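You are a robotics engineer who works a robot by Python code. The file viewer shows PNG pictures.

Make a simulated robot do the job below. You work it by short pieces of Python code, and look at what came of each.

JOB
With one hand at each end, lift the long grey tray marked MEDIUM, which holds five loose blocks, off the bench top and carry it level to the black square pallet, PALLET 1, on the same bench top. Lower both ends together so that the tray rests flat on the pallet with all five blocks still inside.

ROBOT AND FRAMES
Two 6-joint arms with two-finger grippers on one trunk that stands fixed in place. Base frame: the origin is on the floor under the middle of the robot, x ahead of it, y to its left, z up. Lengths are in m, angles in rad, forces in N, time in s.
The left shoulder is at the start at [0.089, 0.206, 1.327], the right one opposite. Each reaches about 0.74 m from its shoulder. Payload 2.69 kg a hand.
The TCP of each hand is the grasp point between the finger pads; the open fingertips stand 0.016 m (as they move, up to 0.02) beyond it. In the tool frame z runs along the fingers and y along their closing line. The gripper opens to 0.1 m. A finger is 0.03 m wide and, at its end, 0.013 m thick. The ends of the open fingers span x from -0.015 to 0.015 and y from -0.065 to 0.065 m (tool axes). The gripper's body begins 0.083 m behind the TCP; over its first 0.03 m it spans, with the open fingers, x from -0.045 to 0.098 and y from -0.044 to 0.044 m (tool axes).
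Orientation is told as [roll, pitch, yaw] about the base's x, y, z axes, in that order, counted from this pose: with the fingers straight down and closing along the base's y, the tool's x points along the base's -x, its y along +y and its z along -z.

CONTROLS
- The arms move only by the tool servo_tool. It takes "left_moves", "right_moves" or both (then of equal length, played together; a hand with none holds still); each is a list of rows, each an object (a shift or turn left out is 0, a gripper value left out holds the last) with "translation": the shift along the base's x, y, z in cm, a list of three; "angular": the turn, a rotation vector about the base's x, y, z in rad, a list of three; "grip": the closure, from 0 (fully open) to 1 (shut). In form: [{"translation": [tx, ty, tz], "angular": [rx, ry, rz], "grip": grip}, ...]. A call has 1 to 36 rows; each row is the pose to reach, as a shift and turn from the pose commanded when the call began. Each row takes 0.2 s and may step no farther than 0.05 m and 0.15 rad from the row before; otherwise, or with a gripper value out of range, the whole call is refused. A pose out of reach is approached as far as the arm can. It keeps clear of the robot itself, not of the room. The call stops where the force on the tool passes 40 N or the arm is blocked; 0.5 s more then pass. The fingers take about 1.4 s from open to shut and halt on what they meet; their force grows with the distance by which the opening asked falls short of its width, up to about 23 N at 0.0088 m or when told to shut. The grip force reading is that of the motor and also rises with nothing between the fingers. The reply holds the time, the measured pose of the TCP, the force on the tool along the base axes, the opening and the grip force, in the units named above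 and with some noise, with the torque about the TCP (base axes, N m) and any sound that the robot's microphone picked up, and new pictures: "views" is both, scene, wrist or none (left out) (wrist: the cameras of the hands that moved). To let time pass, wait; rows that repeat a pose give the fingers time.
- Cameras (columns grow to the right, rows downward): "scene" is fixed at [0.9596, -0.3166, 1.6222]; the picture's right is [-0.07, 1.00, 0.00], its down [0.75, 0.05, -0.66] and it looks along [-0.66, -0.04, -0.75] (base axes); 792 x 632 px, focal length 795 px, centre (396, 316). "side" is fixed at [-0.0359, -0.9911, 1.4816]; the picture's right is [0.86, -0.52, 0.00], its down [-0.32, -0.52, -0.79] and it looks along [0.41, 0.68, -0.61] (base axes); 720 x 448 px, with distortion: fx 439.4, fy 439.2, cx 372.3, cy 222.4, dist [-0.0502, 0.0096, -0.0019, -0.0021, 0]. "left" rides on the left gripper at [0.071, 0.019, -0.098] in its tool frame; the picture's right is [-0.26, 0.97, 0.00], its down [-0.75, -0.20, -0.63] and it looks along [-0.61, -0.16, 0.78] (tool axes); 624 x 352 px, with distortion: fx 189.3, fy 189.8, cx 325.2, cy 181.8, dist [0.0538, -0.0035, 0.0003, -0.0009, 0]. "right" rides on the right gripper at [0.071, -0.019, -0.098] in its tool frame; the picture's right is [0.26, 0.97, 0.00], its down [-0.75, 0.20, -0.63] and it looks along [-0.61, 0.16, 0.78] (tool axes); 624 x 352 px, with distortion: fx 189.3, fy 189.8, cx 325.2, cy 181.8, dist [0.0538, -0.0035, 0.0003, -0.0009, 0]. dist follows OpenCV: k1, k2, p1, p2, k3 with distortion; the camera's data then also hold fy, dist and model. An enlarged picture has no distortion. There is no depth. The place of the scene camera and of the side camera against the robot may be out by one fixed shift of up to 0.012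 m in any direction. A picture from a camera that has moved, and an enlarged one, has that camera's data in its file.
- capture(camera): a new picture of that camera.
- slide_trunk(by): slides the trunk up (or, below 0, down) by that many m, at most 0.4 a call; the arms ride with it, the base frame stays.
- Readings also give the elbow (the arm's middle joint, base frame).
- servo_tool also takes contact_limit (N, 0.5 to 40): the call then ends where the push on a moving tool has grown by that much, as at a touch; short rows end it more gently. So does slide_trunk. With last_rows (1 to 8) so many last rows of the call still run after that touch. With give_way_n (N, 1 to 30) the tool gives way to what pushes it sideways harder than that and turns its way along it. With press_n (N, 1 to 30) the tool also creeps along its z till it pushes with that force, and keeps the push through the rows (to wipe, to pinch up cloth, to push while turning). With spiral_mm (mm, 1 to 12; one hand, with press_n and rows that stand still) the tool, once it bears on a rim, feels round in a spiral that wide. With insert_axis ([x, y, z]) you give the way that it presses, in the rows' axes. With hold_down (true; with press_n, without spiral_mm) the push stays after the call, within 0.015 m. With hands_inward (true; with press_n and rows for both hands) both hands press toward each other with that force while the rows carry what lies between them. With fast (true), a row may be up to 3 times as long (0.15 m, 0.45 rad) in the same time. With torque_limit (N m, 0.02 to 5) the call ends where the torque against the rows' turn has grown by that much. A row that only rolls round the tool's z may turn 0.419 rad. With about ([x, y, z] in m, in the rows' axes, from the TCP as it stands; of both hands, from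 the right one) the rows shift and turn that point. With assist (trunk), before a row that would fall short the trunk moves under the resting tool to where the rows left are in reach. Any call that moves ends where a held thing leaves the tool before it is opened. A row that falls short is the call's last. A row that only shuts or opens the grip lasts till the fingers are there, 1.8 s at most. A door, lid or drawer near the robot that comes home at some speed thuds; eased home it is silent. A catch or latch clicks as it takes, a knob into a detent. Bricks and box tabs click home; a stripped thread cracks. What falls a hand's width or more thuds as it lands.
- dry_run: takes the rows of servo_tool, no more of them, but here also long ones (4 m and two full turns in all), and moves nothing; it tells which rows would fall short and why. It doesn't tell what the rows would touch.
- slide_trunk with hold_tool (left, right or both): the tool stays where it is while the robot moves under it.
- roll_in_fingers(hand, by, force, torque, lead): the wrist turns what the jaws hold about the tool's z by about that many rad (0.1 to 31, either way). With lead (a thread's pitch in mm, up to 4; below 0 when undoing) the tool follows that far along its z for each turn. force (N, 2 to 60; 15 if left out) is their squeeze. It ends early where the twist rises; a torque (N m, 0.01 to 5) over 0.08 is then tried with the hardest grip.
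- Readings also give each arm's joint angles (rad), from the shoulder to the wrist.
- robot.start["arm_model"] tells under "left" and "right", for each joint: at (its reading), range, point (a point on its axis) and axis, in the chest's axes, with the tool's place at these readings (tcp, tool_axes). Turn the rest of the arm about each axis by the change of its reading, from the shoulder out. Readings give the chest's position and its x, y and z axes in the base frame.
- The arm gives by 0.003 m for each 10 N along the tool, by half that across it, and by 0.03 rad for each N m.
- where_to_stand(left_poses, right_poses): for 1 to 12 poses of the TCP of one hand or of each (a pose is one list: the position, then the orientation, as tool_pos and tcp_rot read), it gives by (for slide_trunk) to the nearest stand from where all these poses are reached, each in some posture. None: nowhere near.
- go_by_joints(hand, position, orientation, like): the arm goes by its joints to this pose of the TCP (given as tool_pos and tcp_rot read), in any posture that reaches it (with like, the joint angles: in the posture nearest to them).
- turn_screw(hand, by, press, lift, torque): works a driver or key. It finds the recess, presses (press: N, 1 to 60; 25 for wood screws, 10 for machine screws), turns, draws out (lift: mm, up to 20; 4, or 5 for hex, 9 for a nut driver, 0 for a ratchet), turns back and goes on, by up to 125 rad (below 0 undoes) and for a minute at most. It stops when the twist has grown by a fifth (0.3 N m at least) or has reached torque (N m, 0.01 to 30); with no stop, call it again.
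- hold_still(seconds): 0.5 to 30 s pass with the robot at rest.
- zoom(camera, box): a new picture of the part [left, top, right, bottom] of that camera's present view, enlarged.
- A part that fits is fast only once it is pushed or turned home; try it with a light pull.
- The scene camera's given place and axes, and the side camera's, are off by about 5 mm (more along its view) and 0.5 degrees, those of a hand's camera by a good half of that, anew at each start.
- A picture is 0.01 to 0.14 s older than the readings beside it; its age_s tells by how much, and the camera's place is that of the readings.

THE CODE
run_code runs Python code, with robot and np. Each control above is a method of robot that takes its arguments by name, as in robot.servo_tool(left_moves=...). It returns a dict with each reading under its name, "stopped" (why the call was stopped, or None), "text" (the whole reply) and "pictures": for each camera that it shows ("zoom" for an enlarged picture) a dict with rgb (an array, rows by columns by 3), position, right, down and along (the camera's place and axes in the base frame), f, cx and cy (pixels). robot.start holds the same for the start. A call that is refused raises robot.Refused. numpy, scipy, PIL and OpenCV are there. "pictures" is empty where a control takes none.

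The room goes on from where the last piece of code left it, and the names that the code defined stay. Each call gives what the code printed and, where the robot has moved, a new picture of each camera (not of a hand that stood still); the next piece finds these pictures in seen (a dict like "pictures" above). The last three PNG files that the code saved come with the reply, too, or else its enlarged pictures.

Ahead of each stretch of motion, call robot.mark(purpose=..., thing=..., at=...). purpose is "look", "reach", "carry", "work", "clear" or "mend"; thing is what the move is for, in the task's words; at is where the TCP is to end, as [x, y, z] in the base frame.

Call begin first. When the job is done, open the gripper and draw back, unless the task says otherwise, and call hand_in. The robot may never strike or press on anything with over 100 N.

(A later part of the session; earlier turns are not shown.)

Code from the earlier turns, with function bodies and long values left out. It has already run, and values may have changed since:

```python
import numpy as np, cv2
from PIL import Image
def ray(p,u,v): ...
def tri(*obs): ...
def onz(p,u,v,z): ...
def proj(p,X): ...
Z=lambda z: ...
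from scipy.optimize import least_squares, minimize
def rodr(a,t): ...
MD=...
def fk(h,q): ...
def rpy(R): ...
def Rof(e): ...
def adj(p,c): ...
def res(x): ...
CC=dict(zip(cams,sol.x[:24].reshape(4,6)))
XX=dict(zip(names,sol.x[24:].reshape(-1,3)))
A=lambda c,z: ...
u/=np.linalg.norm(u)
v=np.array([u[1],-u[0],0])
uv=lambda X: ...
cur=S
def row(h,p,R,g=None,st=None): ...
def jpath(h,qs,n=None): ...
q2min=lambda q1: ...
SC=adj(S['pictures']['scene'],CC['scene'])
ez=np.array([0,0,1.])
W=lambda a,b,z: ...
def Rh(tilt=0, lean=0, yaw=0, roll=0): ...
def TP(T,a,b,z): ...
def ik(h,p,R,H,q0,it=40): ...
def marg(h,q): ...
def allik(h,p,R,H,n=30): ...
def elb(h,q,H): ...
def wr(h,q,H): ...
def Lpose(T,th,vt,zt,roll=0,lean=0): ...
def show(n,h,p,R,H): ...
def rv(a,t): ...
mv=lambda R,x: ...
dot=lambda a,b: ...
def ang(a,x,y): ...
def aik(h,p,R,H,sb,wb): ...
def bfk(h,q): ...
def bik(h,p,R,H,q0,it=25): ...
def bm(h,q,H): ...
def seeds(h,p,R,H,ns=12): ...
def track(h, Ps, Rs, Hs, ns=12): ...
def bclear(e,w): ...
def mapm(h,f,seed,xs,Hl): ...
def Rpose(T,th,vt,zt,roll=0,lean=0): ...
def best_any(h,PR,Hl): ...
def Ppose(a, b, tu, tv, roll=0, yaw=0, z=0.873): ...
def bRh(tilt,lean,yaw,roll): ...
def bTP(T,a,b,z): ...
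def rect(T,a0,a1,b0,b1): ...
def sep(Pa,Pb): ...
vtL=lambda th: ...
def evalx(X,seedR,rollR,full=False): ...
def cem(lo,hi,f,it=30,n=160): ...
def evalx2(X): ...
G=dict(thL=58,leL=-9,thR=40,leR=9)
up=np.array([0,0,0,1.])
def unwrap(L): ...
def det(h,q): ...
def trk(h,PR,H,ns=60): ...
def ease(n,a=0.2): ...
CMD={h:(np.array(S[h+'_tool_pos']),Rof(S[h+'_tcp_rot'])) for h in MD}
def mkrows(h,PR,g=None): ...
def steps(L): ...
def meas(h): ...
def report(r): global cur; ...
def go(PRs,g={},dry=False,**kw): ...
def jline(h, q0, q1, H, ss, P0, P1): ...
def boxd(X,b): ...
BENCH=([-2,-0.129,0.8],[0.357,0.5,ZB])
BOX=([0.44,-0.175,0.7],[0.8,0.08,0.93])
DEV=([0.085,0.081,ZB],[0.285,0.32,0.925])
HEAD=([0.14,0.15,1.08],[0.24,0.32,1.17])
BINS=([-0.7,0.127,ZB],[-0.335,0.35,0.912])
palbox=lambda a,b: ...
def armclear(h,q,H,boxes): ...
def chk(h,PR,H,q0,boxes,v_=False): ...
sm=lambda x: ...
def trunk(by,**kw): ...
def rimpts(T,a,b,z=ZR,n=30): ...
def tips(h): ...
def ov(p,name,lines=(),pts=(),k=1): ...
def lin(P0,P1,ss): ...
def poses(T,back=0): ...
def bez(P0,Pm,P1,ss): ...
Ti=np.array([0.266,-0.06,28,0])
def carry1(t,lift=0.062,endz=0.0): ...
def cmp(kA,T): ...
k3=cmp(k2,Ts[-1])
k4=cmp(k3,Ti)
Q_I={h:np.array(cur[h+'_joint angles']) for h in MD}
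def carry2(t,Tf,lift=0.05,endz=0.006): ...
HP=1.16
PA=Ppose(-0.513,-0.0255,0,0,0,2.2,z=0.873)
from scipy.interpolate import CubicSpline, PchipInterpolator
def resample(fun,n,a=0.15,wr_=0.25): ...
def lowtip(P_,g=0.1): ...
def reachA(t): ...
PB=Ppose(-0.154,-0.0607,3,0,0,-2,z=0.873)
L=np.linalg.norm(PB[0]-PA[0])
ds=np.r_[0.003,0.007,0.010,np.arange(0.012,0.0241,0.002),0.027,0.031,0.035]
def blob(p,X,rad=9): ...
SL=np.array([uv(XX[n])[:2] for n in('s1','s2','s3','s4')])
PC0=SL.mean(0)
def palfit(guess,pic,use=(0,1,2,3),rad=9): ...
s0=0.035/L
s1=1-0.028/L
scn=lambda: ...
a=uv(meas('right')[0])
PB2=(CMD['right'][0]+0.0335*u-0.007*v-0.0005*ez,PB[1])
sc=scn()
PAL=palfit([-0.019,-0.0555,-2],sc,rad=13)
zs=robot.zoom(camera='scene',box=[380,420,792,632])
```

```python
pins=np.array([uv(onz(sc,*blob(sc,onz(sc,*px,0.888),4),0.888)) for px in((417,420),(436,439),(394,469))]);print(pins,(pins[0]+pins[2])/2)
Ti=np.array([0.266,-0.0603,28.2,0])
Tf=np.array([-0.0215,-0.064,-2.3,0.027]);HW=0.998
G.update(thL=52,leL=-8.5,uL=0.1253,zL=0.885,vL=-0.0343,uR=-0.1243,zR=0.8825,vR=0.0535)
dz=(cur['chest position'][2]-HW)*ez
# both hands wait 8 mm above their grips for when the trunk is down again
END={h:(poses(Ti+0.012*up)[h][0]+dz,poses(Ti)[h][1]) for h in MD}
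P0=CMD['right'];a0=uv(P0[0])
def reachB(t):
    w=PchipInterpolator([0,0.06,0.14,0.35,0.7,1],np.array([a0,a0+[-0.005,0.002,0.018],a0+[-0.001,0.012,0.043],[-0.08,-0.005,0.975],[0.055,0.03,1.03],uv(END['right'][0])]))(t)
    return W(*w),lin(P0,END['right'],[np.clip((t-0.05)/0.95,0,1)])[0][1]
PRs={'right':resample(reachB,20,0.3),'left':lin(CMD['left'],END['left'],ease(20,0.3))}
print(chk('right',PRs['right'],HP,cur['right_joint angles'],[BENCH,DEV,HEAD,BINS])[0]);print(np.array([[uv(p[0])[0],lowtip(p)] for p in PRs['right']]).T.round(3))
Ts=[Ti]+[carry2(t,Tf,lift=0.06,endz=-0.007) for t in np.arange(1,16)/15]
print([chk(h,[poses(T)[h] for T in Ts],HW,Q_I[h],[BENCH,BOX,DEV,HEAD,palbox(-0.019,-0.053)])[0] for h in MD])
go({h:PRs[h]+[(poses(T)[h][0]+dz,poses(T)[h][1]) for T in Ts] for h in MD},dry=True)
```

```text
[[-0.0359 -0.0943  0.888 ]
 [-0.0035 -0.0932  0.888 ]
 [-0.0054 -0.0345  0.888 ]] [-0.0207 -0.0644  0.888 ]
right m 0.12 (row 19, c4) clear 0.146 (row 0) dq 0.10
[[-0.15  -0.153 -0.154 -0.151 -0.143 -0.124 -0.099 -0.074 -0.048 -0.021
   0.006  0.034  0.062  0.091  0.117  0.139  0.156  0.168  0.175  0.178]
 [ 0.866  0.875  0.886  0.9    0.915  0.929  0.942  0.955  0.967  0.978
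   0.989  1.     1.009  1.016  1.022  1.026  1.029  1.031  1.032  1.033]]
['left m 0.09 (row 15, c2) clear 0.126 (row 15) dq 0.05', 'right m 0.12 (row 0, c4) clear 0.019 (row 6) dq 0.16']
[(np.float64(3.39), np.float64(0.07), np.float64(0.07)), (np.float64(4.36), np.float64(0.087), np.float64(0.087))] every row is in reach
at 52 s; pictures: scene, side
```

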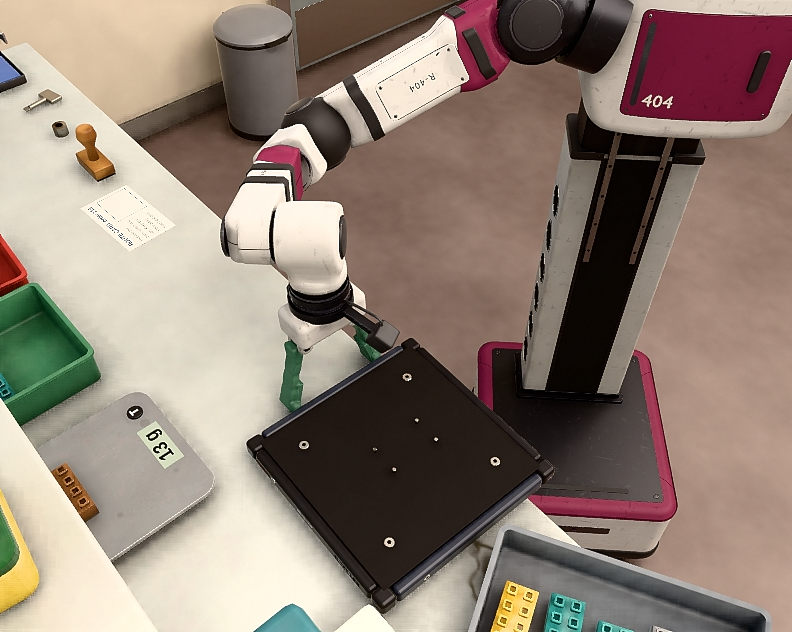

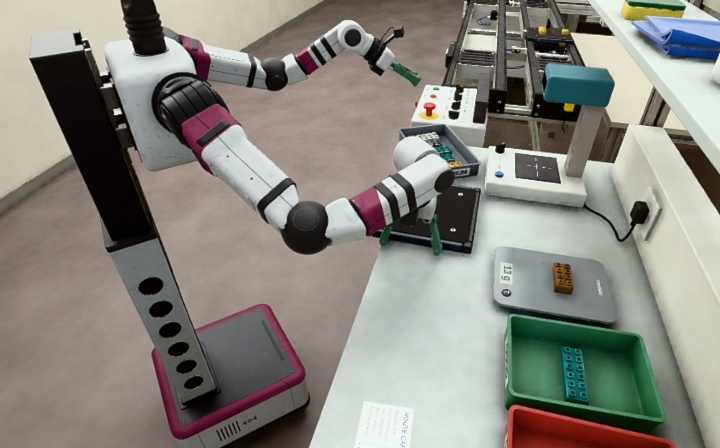

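```python
robot.mark(purpose='reach',thing='both ends of the grey tray marked MEDIUM',at=[float(a) for a in poses(Ti)['right'][0]])
gg=list(0.78*sm((np.arange(1,21)-3)/14))
r=go(PRs,{'right':gg,'left':0.78})
if r and not r['stopped']:
    r=trunk(HW-cur['chest position'][2])
    k5=[robot.zoom(camera=h,box=[240,100,420,260]) for h in MD]
    Image.fromarray(np.vstack([np.hstack([Z(a)['rgb'] for a in k]) for k in(k4,k5)])).save('a.png')
    for h in MD:print(h,'to go',uv(poses(Ti)[h][0])-uv(meas(h)[0]))
```

```text
[(np.float64(3.21), np.float64(0.087), np.float64(0.087)), (np.float64(0.08), np.float64(0.005), np.float64(0.005))] every row is in reach
time: 56.5
left_tool_pos: [0.6937, 0.0041, 1.0651]
left_tcp_rot: [0.145, 0.909, 2.858]
left_ft_force: [0.3, 0.3, 0.0]
left_moment: [0.01, 0.01, 0.01]
left_finger_gap: 0.0219
left_gripper_force: 0.1
left_joint angles: [1.199, 0.136, 0.0, 0.974, -2.726, 1.206, -0.037]
left_elbow: [0.3623, 0.1849, 1.0835]
right_tool_pos: [0.7102, -0.2633, 1.0623]
right_tcp_rot: [-0.141, 0.7, 2.856]
right_ft_force: [0.9, -0.1, 0.6]
right_moment: [-0.03, 0.02, 0.0]
right_finger_gap: 0.0227
right_gripper_force: 0.0
right_joint angles: [1.21, 0.545, 0.0, 0.859, -2.738, 1.395, 0.218]
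right_elbow: [0.3576, -0.2935, 1.1208]
left joints allow a turn about the tool's z of: [2.967, -2.967]
right joints allow a turn about the tool's z of: [2.793, -3.142]
trunk travel left (down, up): [-0.717, 0.223]
chest position: [0.0009, 0.0008, 1.1597]
chest axes: [[1.0, 0.0, -0.0002], [0.0, 1.0, -0.0001], [0.0002, 0.0001, 1.0]]
left uvz [ 0.3571 -0.1581  1.0651] err [-0.0017  0.0004  0.0011] [ 0.0016 -0.002   0.0045]
right uvz [0.1782 0.0413 1.0623] err [ 0.0003  0.     -0.0005] [ 0.0005 -0.0021  0.0007]
time: 59.0
left_tool_pos: [0.6969, 0.0037, 0.9045]
left_tcp_rot: [0.143, 0.912, 2.859]
left_ft_force: [-0.3, -0.6, -1.0]
left_moment: [0.0, 0.02, 0.02]
left_finger_gap: 0.0219
left_gripper_force: 0.0
left_joint angles: [1.206, 0.138, 0.0, 0.967, -2.724, 1.206, -0.037]
left_elbow: [0.3585, 0.1864, 0.9198]
right_tool_pos: [0.7083, -0.264, 0.9028]
right_tcp_rot: [-0.14, 0.702, 2.855]
right_ft_force: [-0.2, -0.4, 0.3]
right_moment: [0.0, 0.04, -0.02]
right_finger_gap: 0.0227
right_gripper_force: 0.0
right_joint angles: [1.211, 0.546, 0.0, 0.864, -2.737, 1.4, 0.218]
right_elbow: [0.3571, -0.2976, 0.9601]
trunk travel left (down, up): [-0.555, 0.385]
chest position: [-0.0005, 0.0, 0.9969]
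chest axes: [[1.0, 0.0, 0.0001], [0.0, 1.0, 0.0001], [-0.0001, -0.0001, 1.0]]
left uvz [ 0.3591 -0.1555  0.9045] err [ 0.0015 -0.      0.0033] [ 0.0019 -0.0052  0.0071]
right uvz [0.1763 0.0404 0.9028] err [-0.0016 -0.0007  0.0028] [-0.0008 -0.0038 -0.0009]
left to go [-0.001  -0.0011 -0.014 ]
right to go [ 0.0016  0.0007 -0.0135]
at 59 s; pictures: scene, right, left, side, a.png
```

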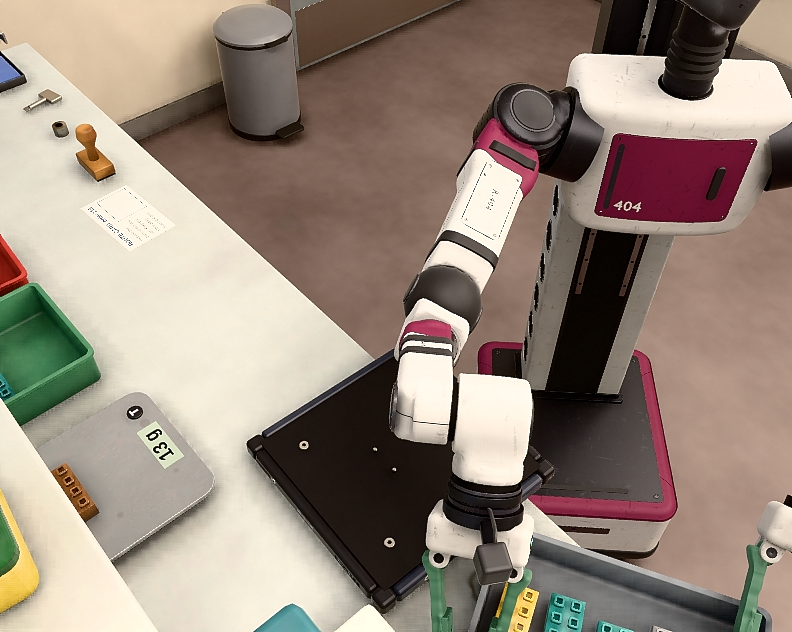

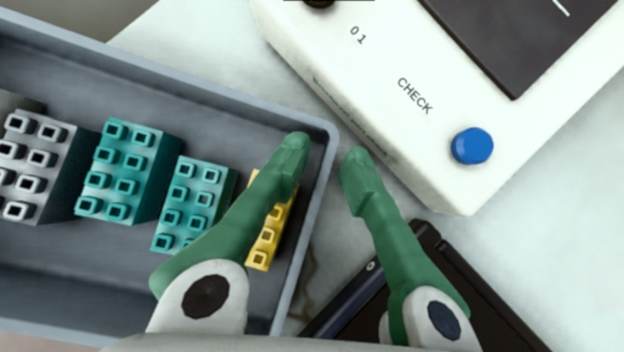

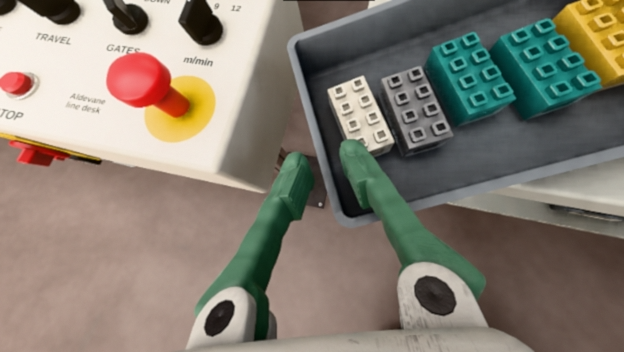

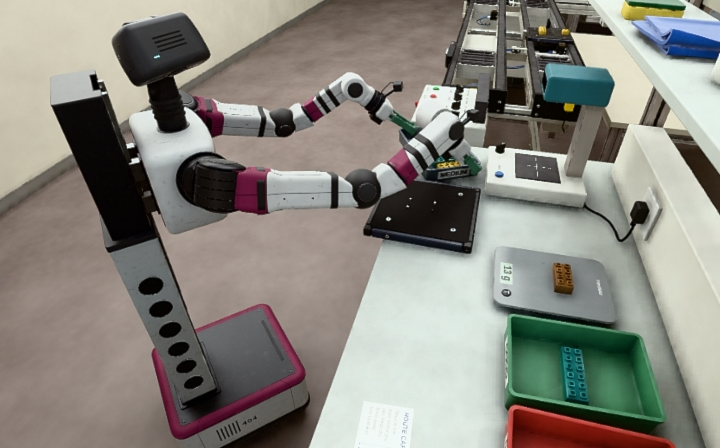

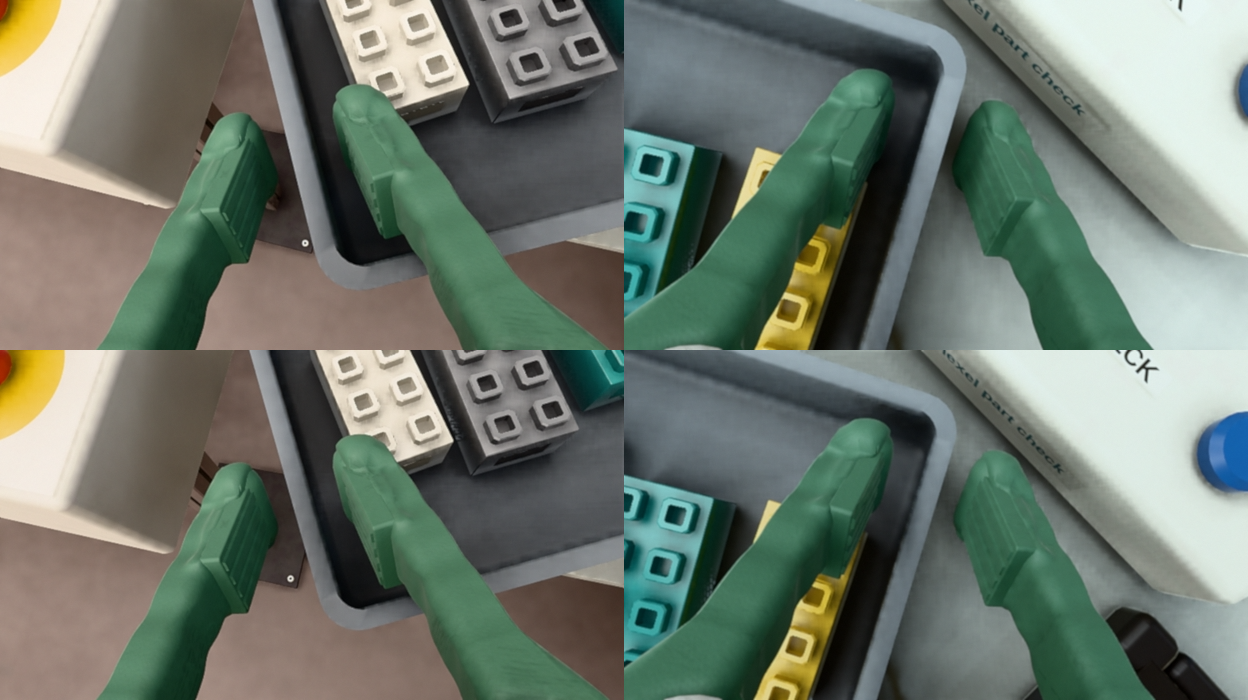

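```python
for h in MD:CMD[h]=(CMD[h][0]+0.0018*ez,CMD[h][1])
ss=[0.15,0.45,0.75,0.93,1,1,1];gg=[0.8,0.82,0.84,0.86,0.87,1,1]
r=go({h:lin(CMD[h],poses(Ti)[h],ss) for h in MD},{'left':gg,'right':gg})
k6=cmp(k3,Ti)
```

```text
[(np.float64(0.38), np.float64(0.0), np.float64(0.0)), (np.float64(0.38), np.float64(0.0), np.float64(0.0))] every row is in reach
time: 61.4
left_tool_pos: [0.6966, 0.0024, 0.8906]
left_tcp_rot: [0.147, 0.91, 2.851]
left_ft_force: [0.6, -3.2, 0.1]
left_mean force: [-0.52, -3.15, -0.55]
left_moment: [0.01, 0.01, 0.0]
left_finger_gap: 0.0035
left_gripper_force: 20.1
left_joint angles: [1.183, 0.129, 0.0, 0.958, -2.719, 1.178, -0.058]
left_elbow: [0.3608, 0.1842, 0.9161]
right_tool_pos: [0.7095, -0.2621, 0.8889]
right_tcp_rot: [-0.145, 0.699, 2.853]
right_ft_force: [-0.2, 2.2, 0.5]
right_mean force: [-0.13, 2.95, 0.21]
right_moment: [0.05, 0.01, -0.04]
right_finger_gap: 0.0034
right_gripper_force: 20.3
right_joint angles: [1.183, 0.538, 0.0, 0.871, -2.738, 1.377, 0.222]
right_elbow: [0.3555, -0.2968, 0.9512]
left joints allow a turn about the tool's z of: [2.967, -2.967]
right joints allow a turn about the tool's z of: [2.793, -3.142]
trunk travel left (down, up): [-0.555, 0.385]
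chest position: [-0.0001, 0.0, 0.9969]
chest axes: [[1.0, 0.0, -0.0004], [0.0, 1.0, 0.0001], [0.0004, -0.0001, 1.0]]
left uvz [ 0.358  -0.1548  0.8906] err [ 0.0012 -0.0013  0.0001] [ 0.0001 -0.0026 -0.0041]
right uvz [0.1785 0.04   0.8889] err [-0.0004  0.0012 -0.0004] [ 0.0037 -0.002   0.0003]
at 61 s; pictures: scene, right, left, side, a.png, c.png
```

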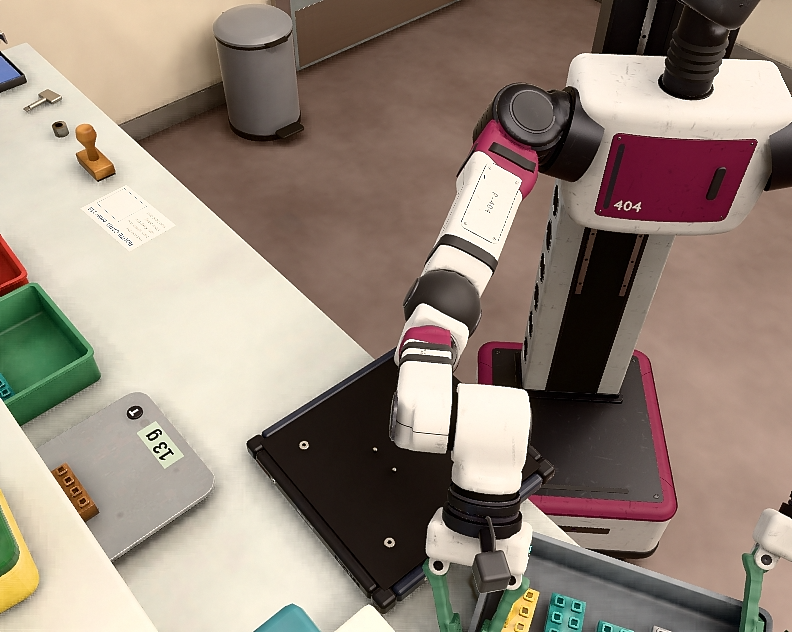

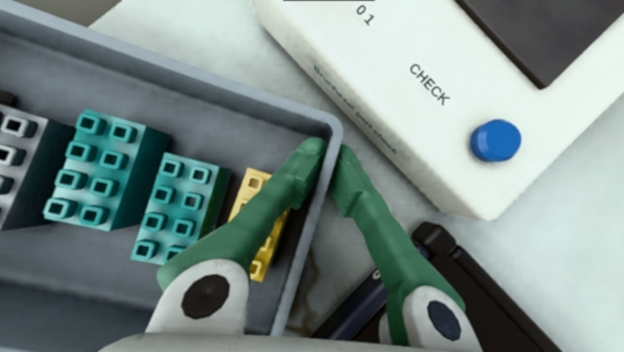

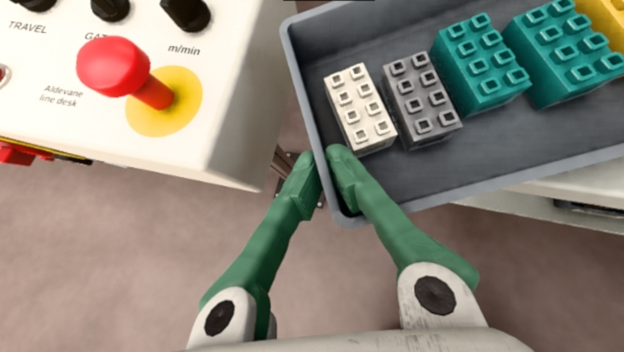

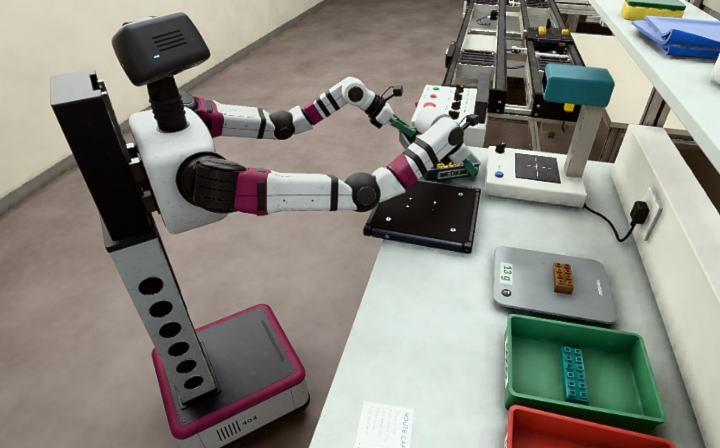

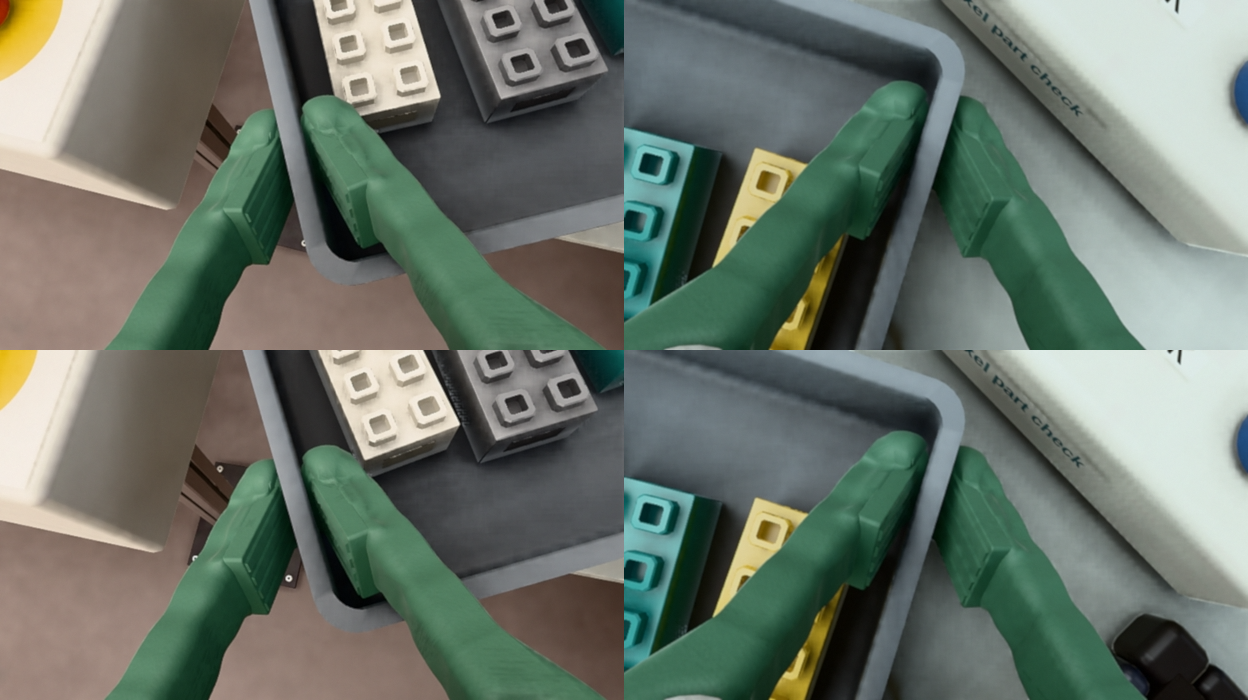

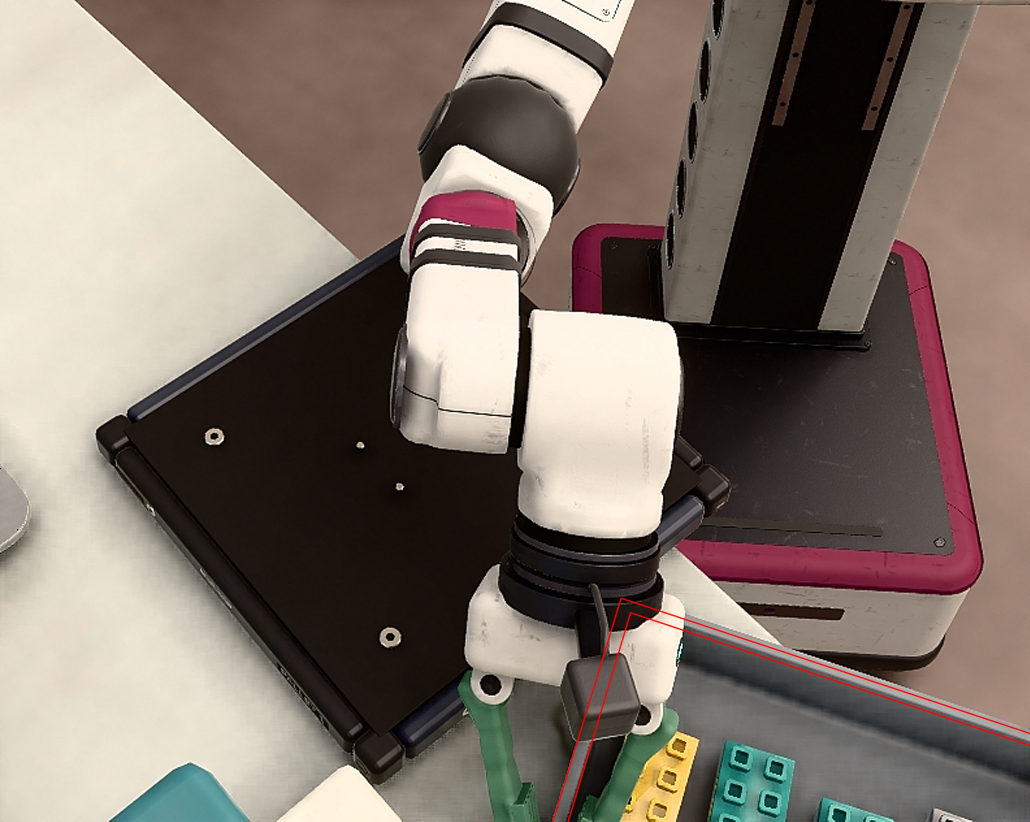

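```python
robot.mark(purpose='carry',thing='grey tray marked MEDIUM, onto PALLET 1',at=[float(a) for a in poses(Tf)['right'][0]])
Ts=[carry2(t,Tf,lift=0.062) for t in (0.025,0.045,0.06,0.073,0.083)]
r=go({h:[poses(T)[h] for T in Ts] for h in MD});print(Ts[-1])
k7=cmp(k6,Ts[-1])
```

```text
[(np.float64(0.36), np.float64(0.0), np.float64(0.0)), (np.float64(0.36), np.float64(0.0), np.float64(0.0))] every row is in reach
time: 62.8
left_tool_pos: [0.6955, 0.0049, 0.9056]
left_tcp_rot: [0.142, 0.908, 2.849]
left_ft_force: [-0.7, -0.9, -1.6]
left_moment: [0.09, -0.01, -0.02]
left_finger_gap: 0.0035
left_gripper_force: 20.2
left_joint angles: [1.208, 0.143, 0.0, 0.967, -2.71, 1.211, -0.049]
left_elbow: [0.3642, 0.1874, 0.9233]
right_tool_pos: [0.708, -0.2616, 0.9024]
right_tcp_rot: [-0.144, 0.7, 2.85]
right_ft_force: [1.0, 2.3, -0.8]
right_moment: [0.02, 0.01, -0.12]
right_finger_gap: 0.0034
right_gripper_force: 20.0
right_joint angles: [1.208, 0.543, 0.0, 0.88, -2.742, 1.41, 0.23]
right_elbow: [0.357, -0.2969, 0.9604]
left joints allow a turn about the tool's z of: [2.967, -2.967]
right joints allow a turn about the tool's z of: [2.793, -3.142]
trunk travel left (down, up): [-0.555, 0.385]
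chest position: [0.0, 0.0, 0.9969]
chest axes: [[1.0, 0.0, -0.0006], [0.0, 1.0, 0.0001], [0.0006, -0.0001, 1.0]]
left uvz [ 0.359  -0.1573  0.9056] err [ 0.0017 -0.0004  0.0002] [ 0.0036 -0.0015 -0.0021]
right uvz [0.1778 0.0385 0.9024] err [-0.0003  0.0002 -0.0018] [ 0.0027 -0.0027 -0.0033]
[ 0.266  -0.0625 28.2     0.0149]
at 63 s; pictures: scene, right, left, side, a.png, c.png
```

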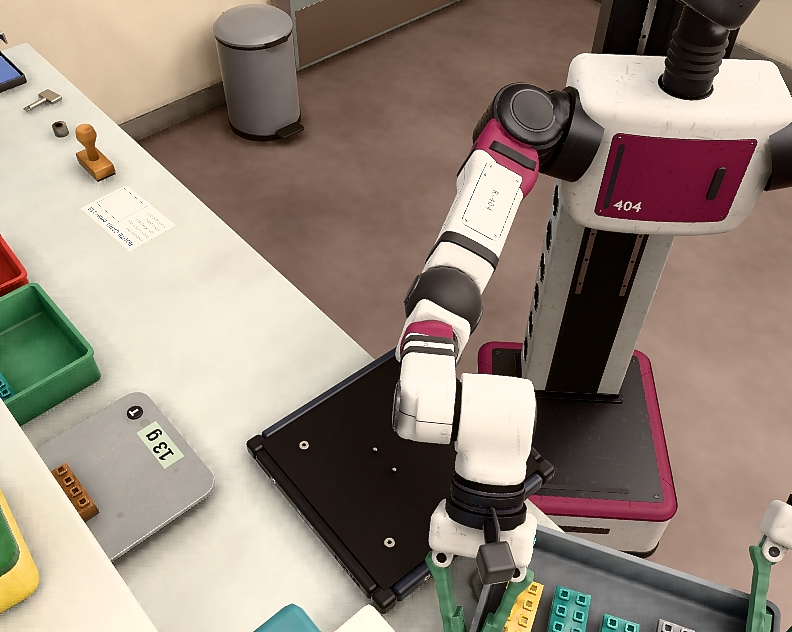

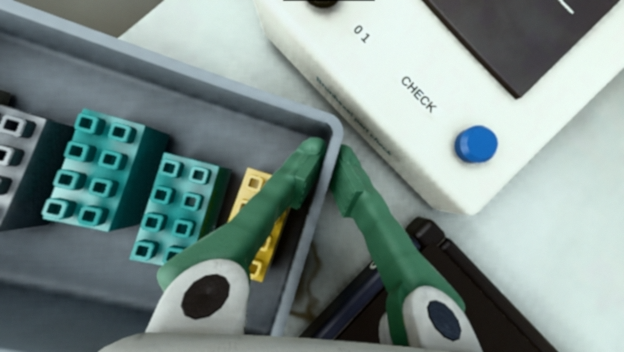

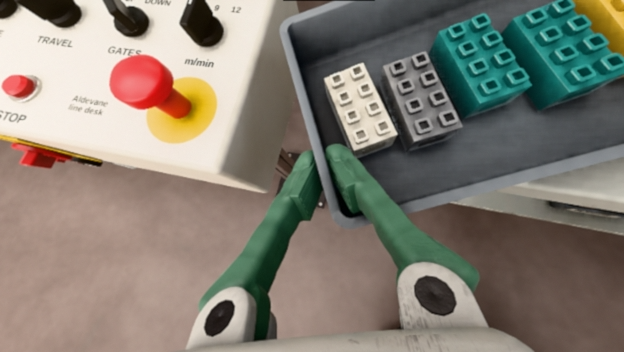

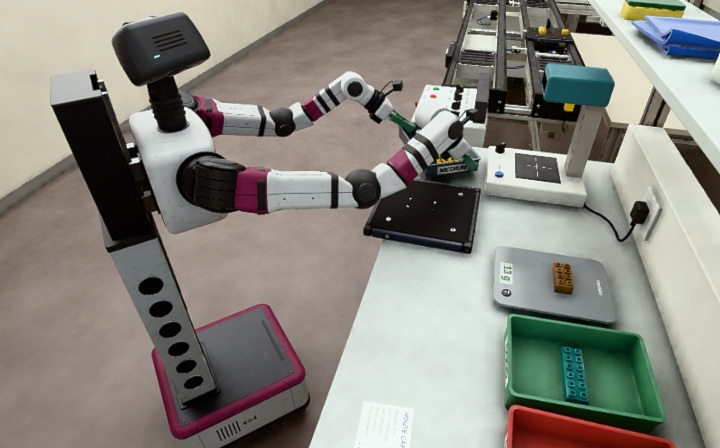

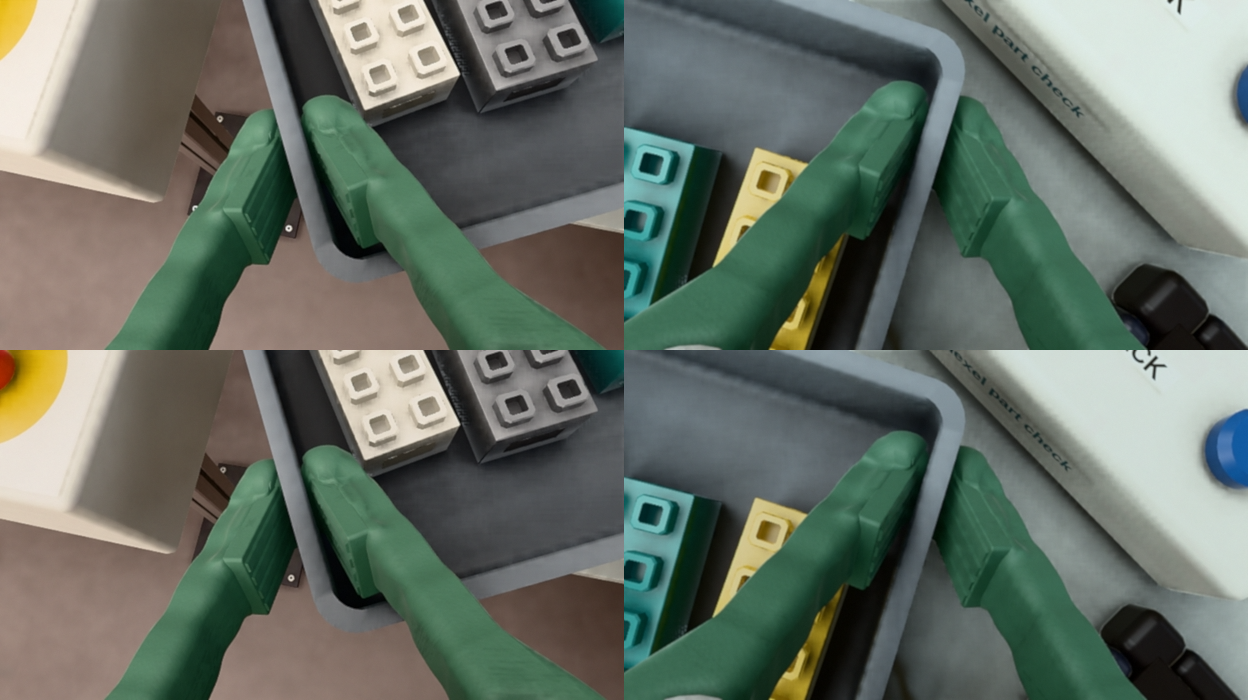

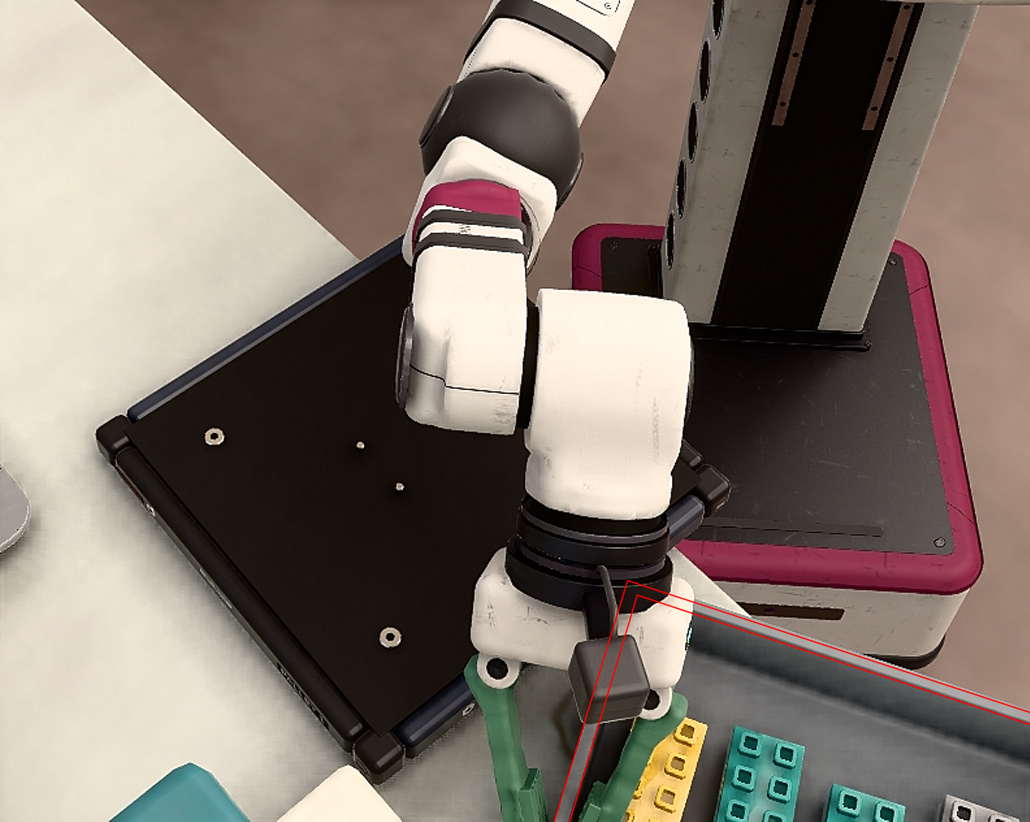

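```python
Tf=np.array([-0.0215,-0.060,-2.3,0.027])
ts=np.r_[0.095,0.112,np.linspace(0.135,1,33)]
Ts=[carry2(t,Tf,lift=0.062,endz=0.003) for t in ts]
print([chk(h,[poses(T)[h] for T in Ts+[Tf-0.007*up]],HW,cur[h+'_joint angles'],[BENCH,BOX,DEV,HEAD,palbox(-0.019,-0.053)])[0] for h in MD])
r=go({h:[poses(T)[h] for T in Ts] for h in MD})
k8=cmp(k7,Ts[-1])
```

```text
['left m 0.09 (row 35, c2) clear 0.125 (row 35) dq 0.03', 'right m 0.12 (row 0, c4) clear 0.021 (row 12) dq 0.07']
[(np.float64(1.39), np.float64(0.028), np.float64(0.028)), (np.float64(1.77), np.float64(0.028), np.float64(0.028))] every row is in reach
time: 70.0
left_tool_pos: [0.5603, -0.2178, 0.9194]
left_tcp_rot: [0.146, 0.909, 2.324]
left_ft_force: [-2.1, -2.5, -1.4]
left_moment: [0.0, -0.04, -0.02]
left_finger_gap: 0.0035
left_gripper_force: 20.1
left_joint angles: [1.304, -0.244, 0.0, 0.935, -2.667, 1.26, -0.243]
left_elbow: [0.3343, 0.0768, 0.9284]
right_tool_pos: [0.4391, -0.4531, 0.9191]
right_tcp_rot: [-0.141, 0.699, 2.321]
right_ft_force: [2.0, 2.9, -0.3]
right_moment: [0.01, 0.01, -0.05]
right_finger_gap: 0.0034
right_gripper_force: 20.0
right_joint angles: [0.36, 1.641, 0.0, 1.887, -1.979, 1.478, 1.143]
right_elbow: [0.1269, -0.4931, 1.0307]
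left joints allow a turn about the tool's z of: [2.618, -3.142]
right joints allow a turn about the tool's z of: [1.745, -4.014]
trunk travel left (down, up): [-0.555, 0.385]
chest position: [-0.0001, -0.0003, 0.9969]
chest axes: [[1.0, 0.0, -0.0004], [0.0, 1.0, 0.0005], [0.0004, -0.0005, 1.0]]
left uvz [ 0.1054 -0.0974  0.9194] err [-0.0018 -0.     -0.0011] [-0.0001 -0.002   0.002 ]
right uvz [-0.1473 -0.0187  0.9191] err [ 0.0001  0.0021 -0.0002] [ 0.0001 -0.0014 -0.0019]
at 70 s; pictures: scene, right, left, side, a.png, c.png
```

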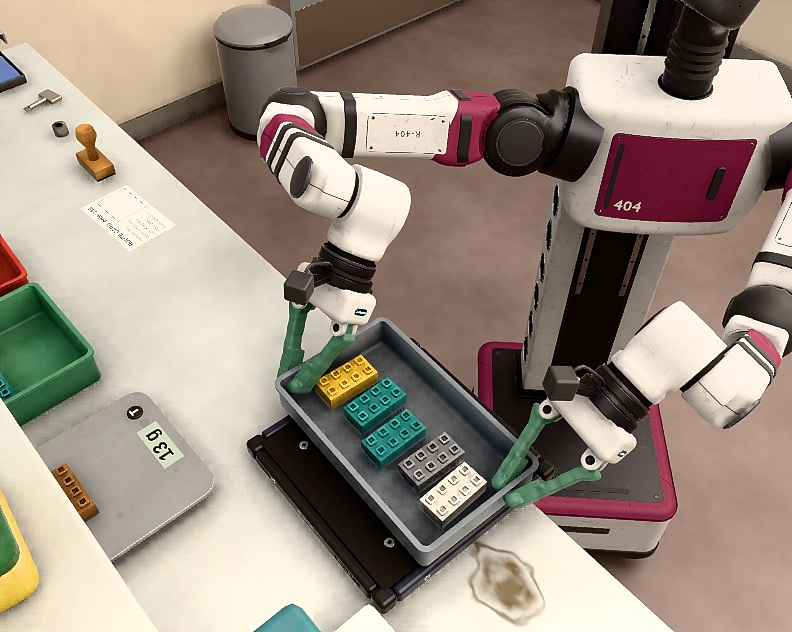

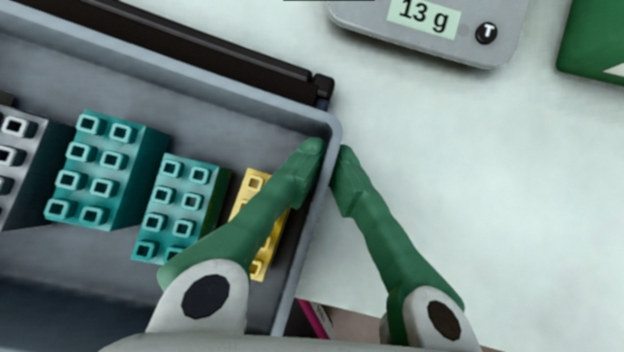

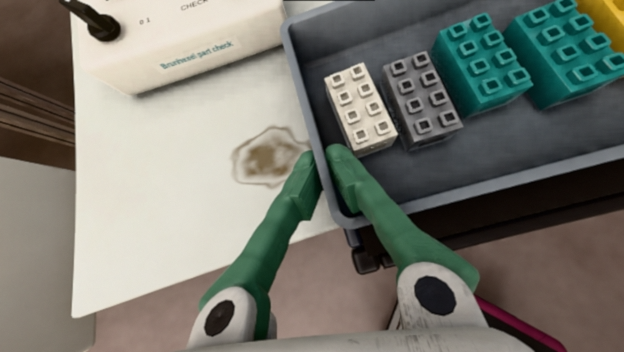

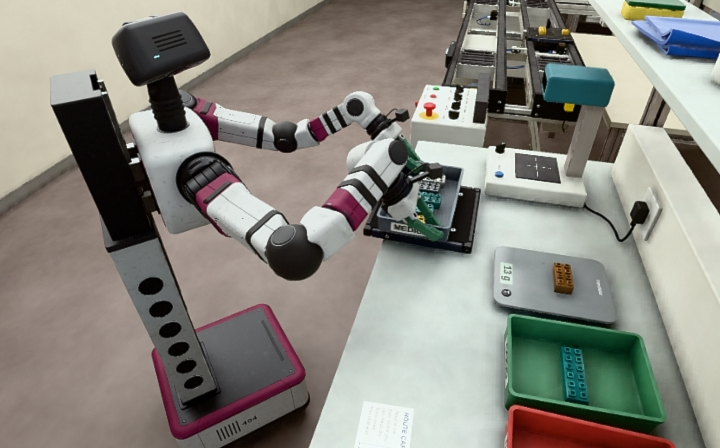

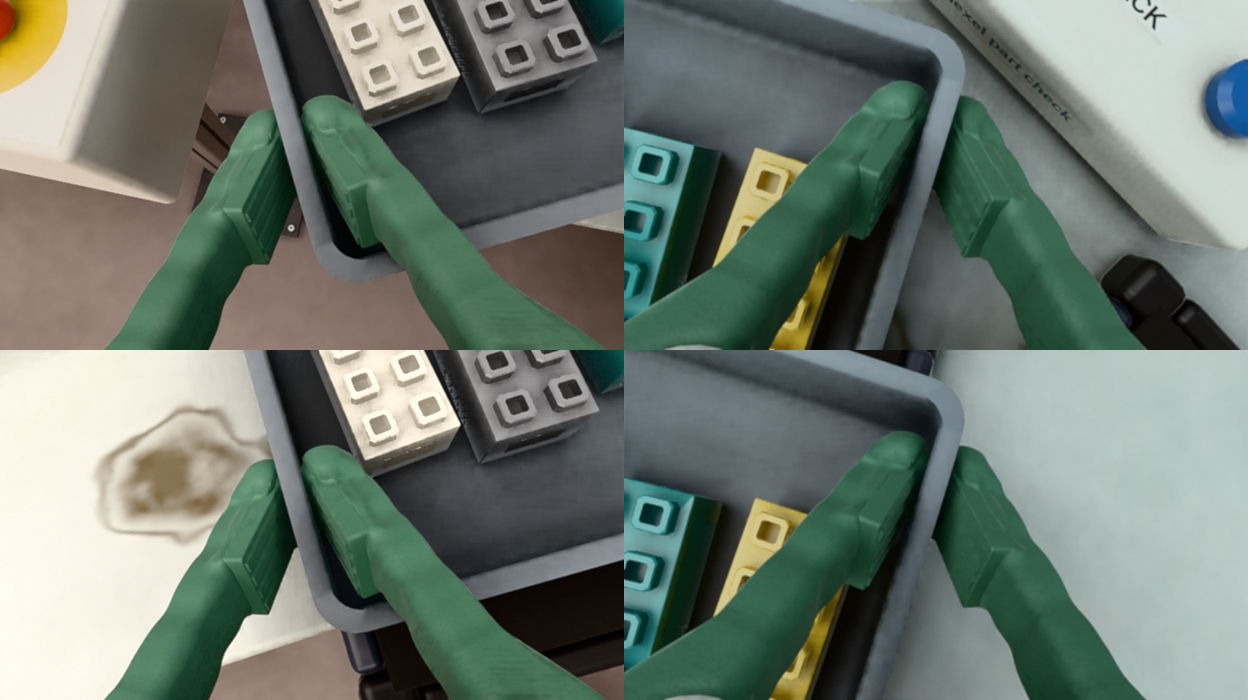

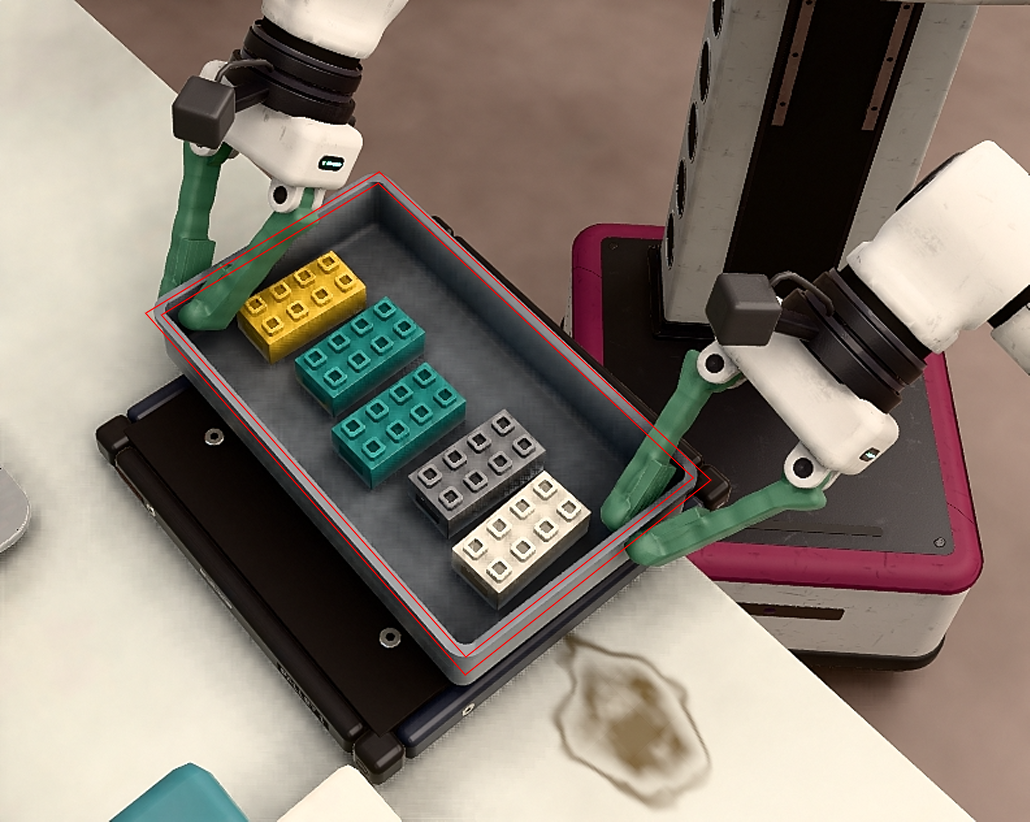

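```python
Ts=[Tf+(0.003-0.0008*k)*up for k in range(1,14)]
r=go({h:[poses(T)[h] for T in Ts] for h in MD},contact_limit=2.5)
print('dz',meas('left')[0][2]-0.8906,meas('right')[0][2]-0.8889)
```

```text
[(np.float64(0.08), np.float64(0.0), np.float64(0.0)), (np.float64(0.08), np.float64(0.0), np.float64(0.0))] every row is in reach
time: 71.7
left_tool_pos: [0.5606, -0.2183, 0.9183]
left_tcp_rot: [0.144, 0.909, 2.322]
left_ft_force: [-0.9, -2.7, -2.2]
left_moment: [-0.01, -0.03, 0.01]
left_finger_gap: 0.0035
left_gripper_force: 19.8
left_joint angles: [1.299, -0.248, 0.0, 0.935, -2.669, 1.257, -0.246]
left_elbow: [0.3312, 0.0756, 0.9302]
right_tool_pos: [0.4389, -0.4539, 0.917]
right_tcp_rot: [-0.141, 0.699, 2.321]
right_ft_force: [0.4, 2.0, -0.3]
right_moment: [0.02, 0.01, -0.01]
right_finger_gap: 0.0034
right_gripper_force: 20.0
right_joint angles: [0.354, 1.639, 0.0, 1.888, -1.984, 1.475, 1.147]
right_elbow: [0.125, -0.495, 1.0298]
left joints allow a turn about the tool's z of: [2.618, -3.142]
right joints allow a turn about the tool's z of: [1.745, -4.014]
trunk travel left (down, up): [-0.555, 0.385]
chest position: [-0.0002, -0.0002, 0.9969]
chest axes: [[1.0, 0.0, -0.0003], [0.0, 1.0, 0.0003], [0.0003, -0.0003, 1.0]]
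stopped in row 6 (right hand): the force on the tool changed by as much as was asked; the commanded pose now lies on the row's line, as far along as the tool got
left uvz [ 0.1053 -0.0969  0.9183] err [0. 0. 0.] [0. 0. 0.]
right uvz [-0.148  -0.0183  0.917 ] err [0. 0. 0.] [0. 0. 0.]
dz 0.027700000000000058 0.028100000000000014
at 72 s; pictures: scene, side
```

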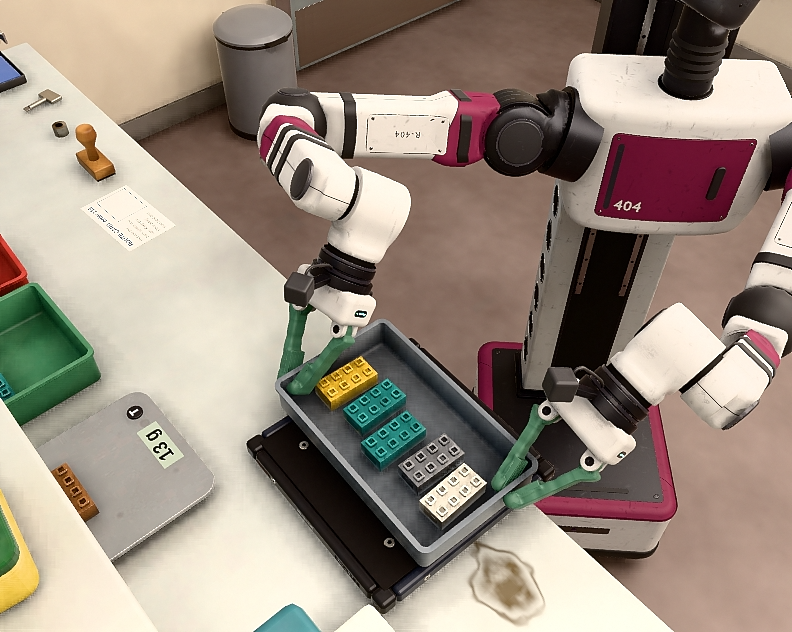

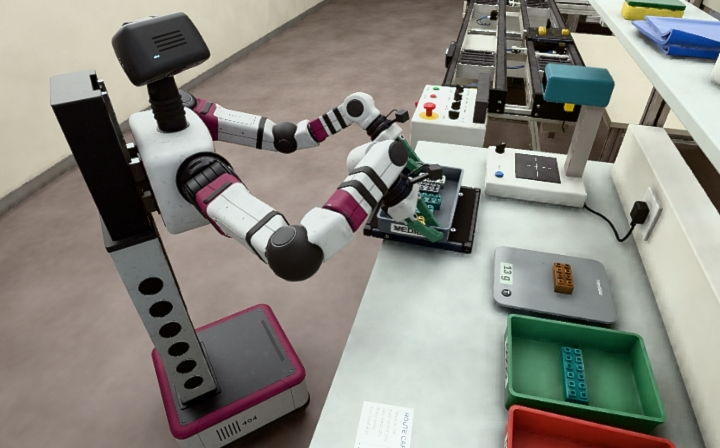

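```python
r=go({h:[(CMD[h][0]-d*ez,CMD[h][1]) for d in (0.0006,0.0011,0.0011,0.0011,0.0011)] for h in MD})
print('dz',meas('left')[0][2]-0.8906,meas('right')[0][2]-0.8889)
```

```text
[(np.float64(0.06), np.float64(0.0), np.float64(0.0)), (np.float64(0.06), np.float64(0.0), np.float64(0.0))] every row is in reach
time: 72.8
left_tool_pos: [0.5603, -0.2174, 0.9185]
left_tcp_rot: [0.147, 0.911, 2.32]
left_ft_force: [-1.6, -4.2, 1.3]
left_mean force: [-1.46, -4.02, 1.34]
left_moment: [0.03, 0.05, -0.05]
left_finger_gap: 0.0035
left_gripper_force: 20.4
left_joint angles: [1.299, -0.248, 0.0, 0.935, -2.669, 1.257, -0.246]
left_elbow: [0.3312, 0.0756, 0.9302]
right_tool_pos: [0.4384, -0.4542, 0.9168]
right_tcp_rot: [-0.145, 0.701, 2.321]
right_ft_force: [2.6, 3.4, 1.6]
right_mean force: [2.64, 3.7, 1.74]
right_moment: [0.04, -0.02, -0.05]
right_finger_gap: 0.0034
right_gripper_force: 20.2
right_joint angles: [0.346, 1.646, 0.0, 1.888, -1.979, 1.463, 1.148]
right_elbow: [0.1222, -0.4945, 1.0312]
left joints allow a turn about the tool's z of: [2.618, -3.142]
right joints allow a turn about the tool's z of: [1.745, -4.014]
trunk travel left (down, up): [-0.555, 0.385]
chest position: [-0.0005, 0.0001, 0.9969]
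chest axes: [[1.0, 0.0001, 0.0], [-0.0001, 1.0, 0.0], [0.0, 0.0, 1.0]]
left uvz [ 0.1057 -0.0977  0.9185] err [-0.0003  0.0009  0.0013] [-0.0027 -0.     -0.0044]
right uvz [-0.1486 -0.0184  0.9168] err [-0.0005 -0.0003  0.0009] [ 0.0006 -0.0036  0.0026]
dz 0.027900000000000036 0.027899999999999925
at 73 s; pictures: scene, side
```

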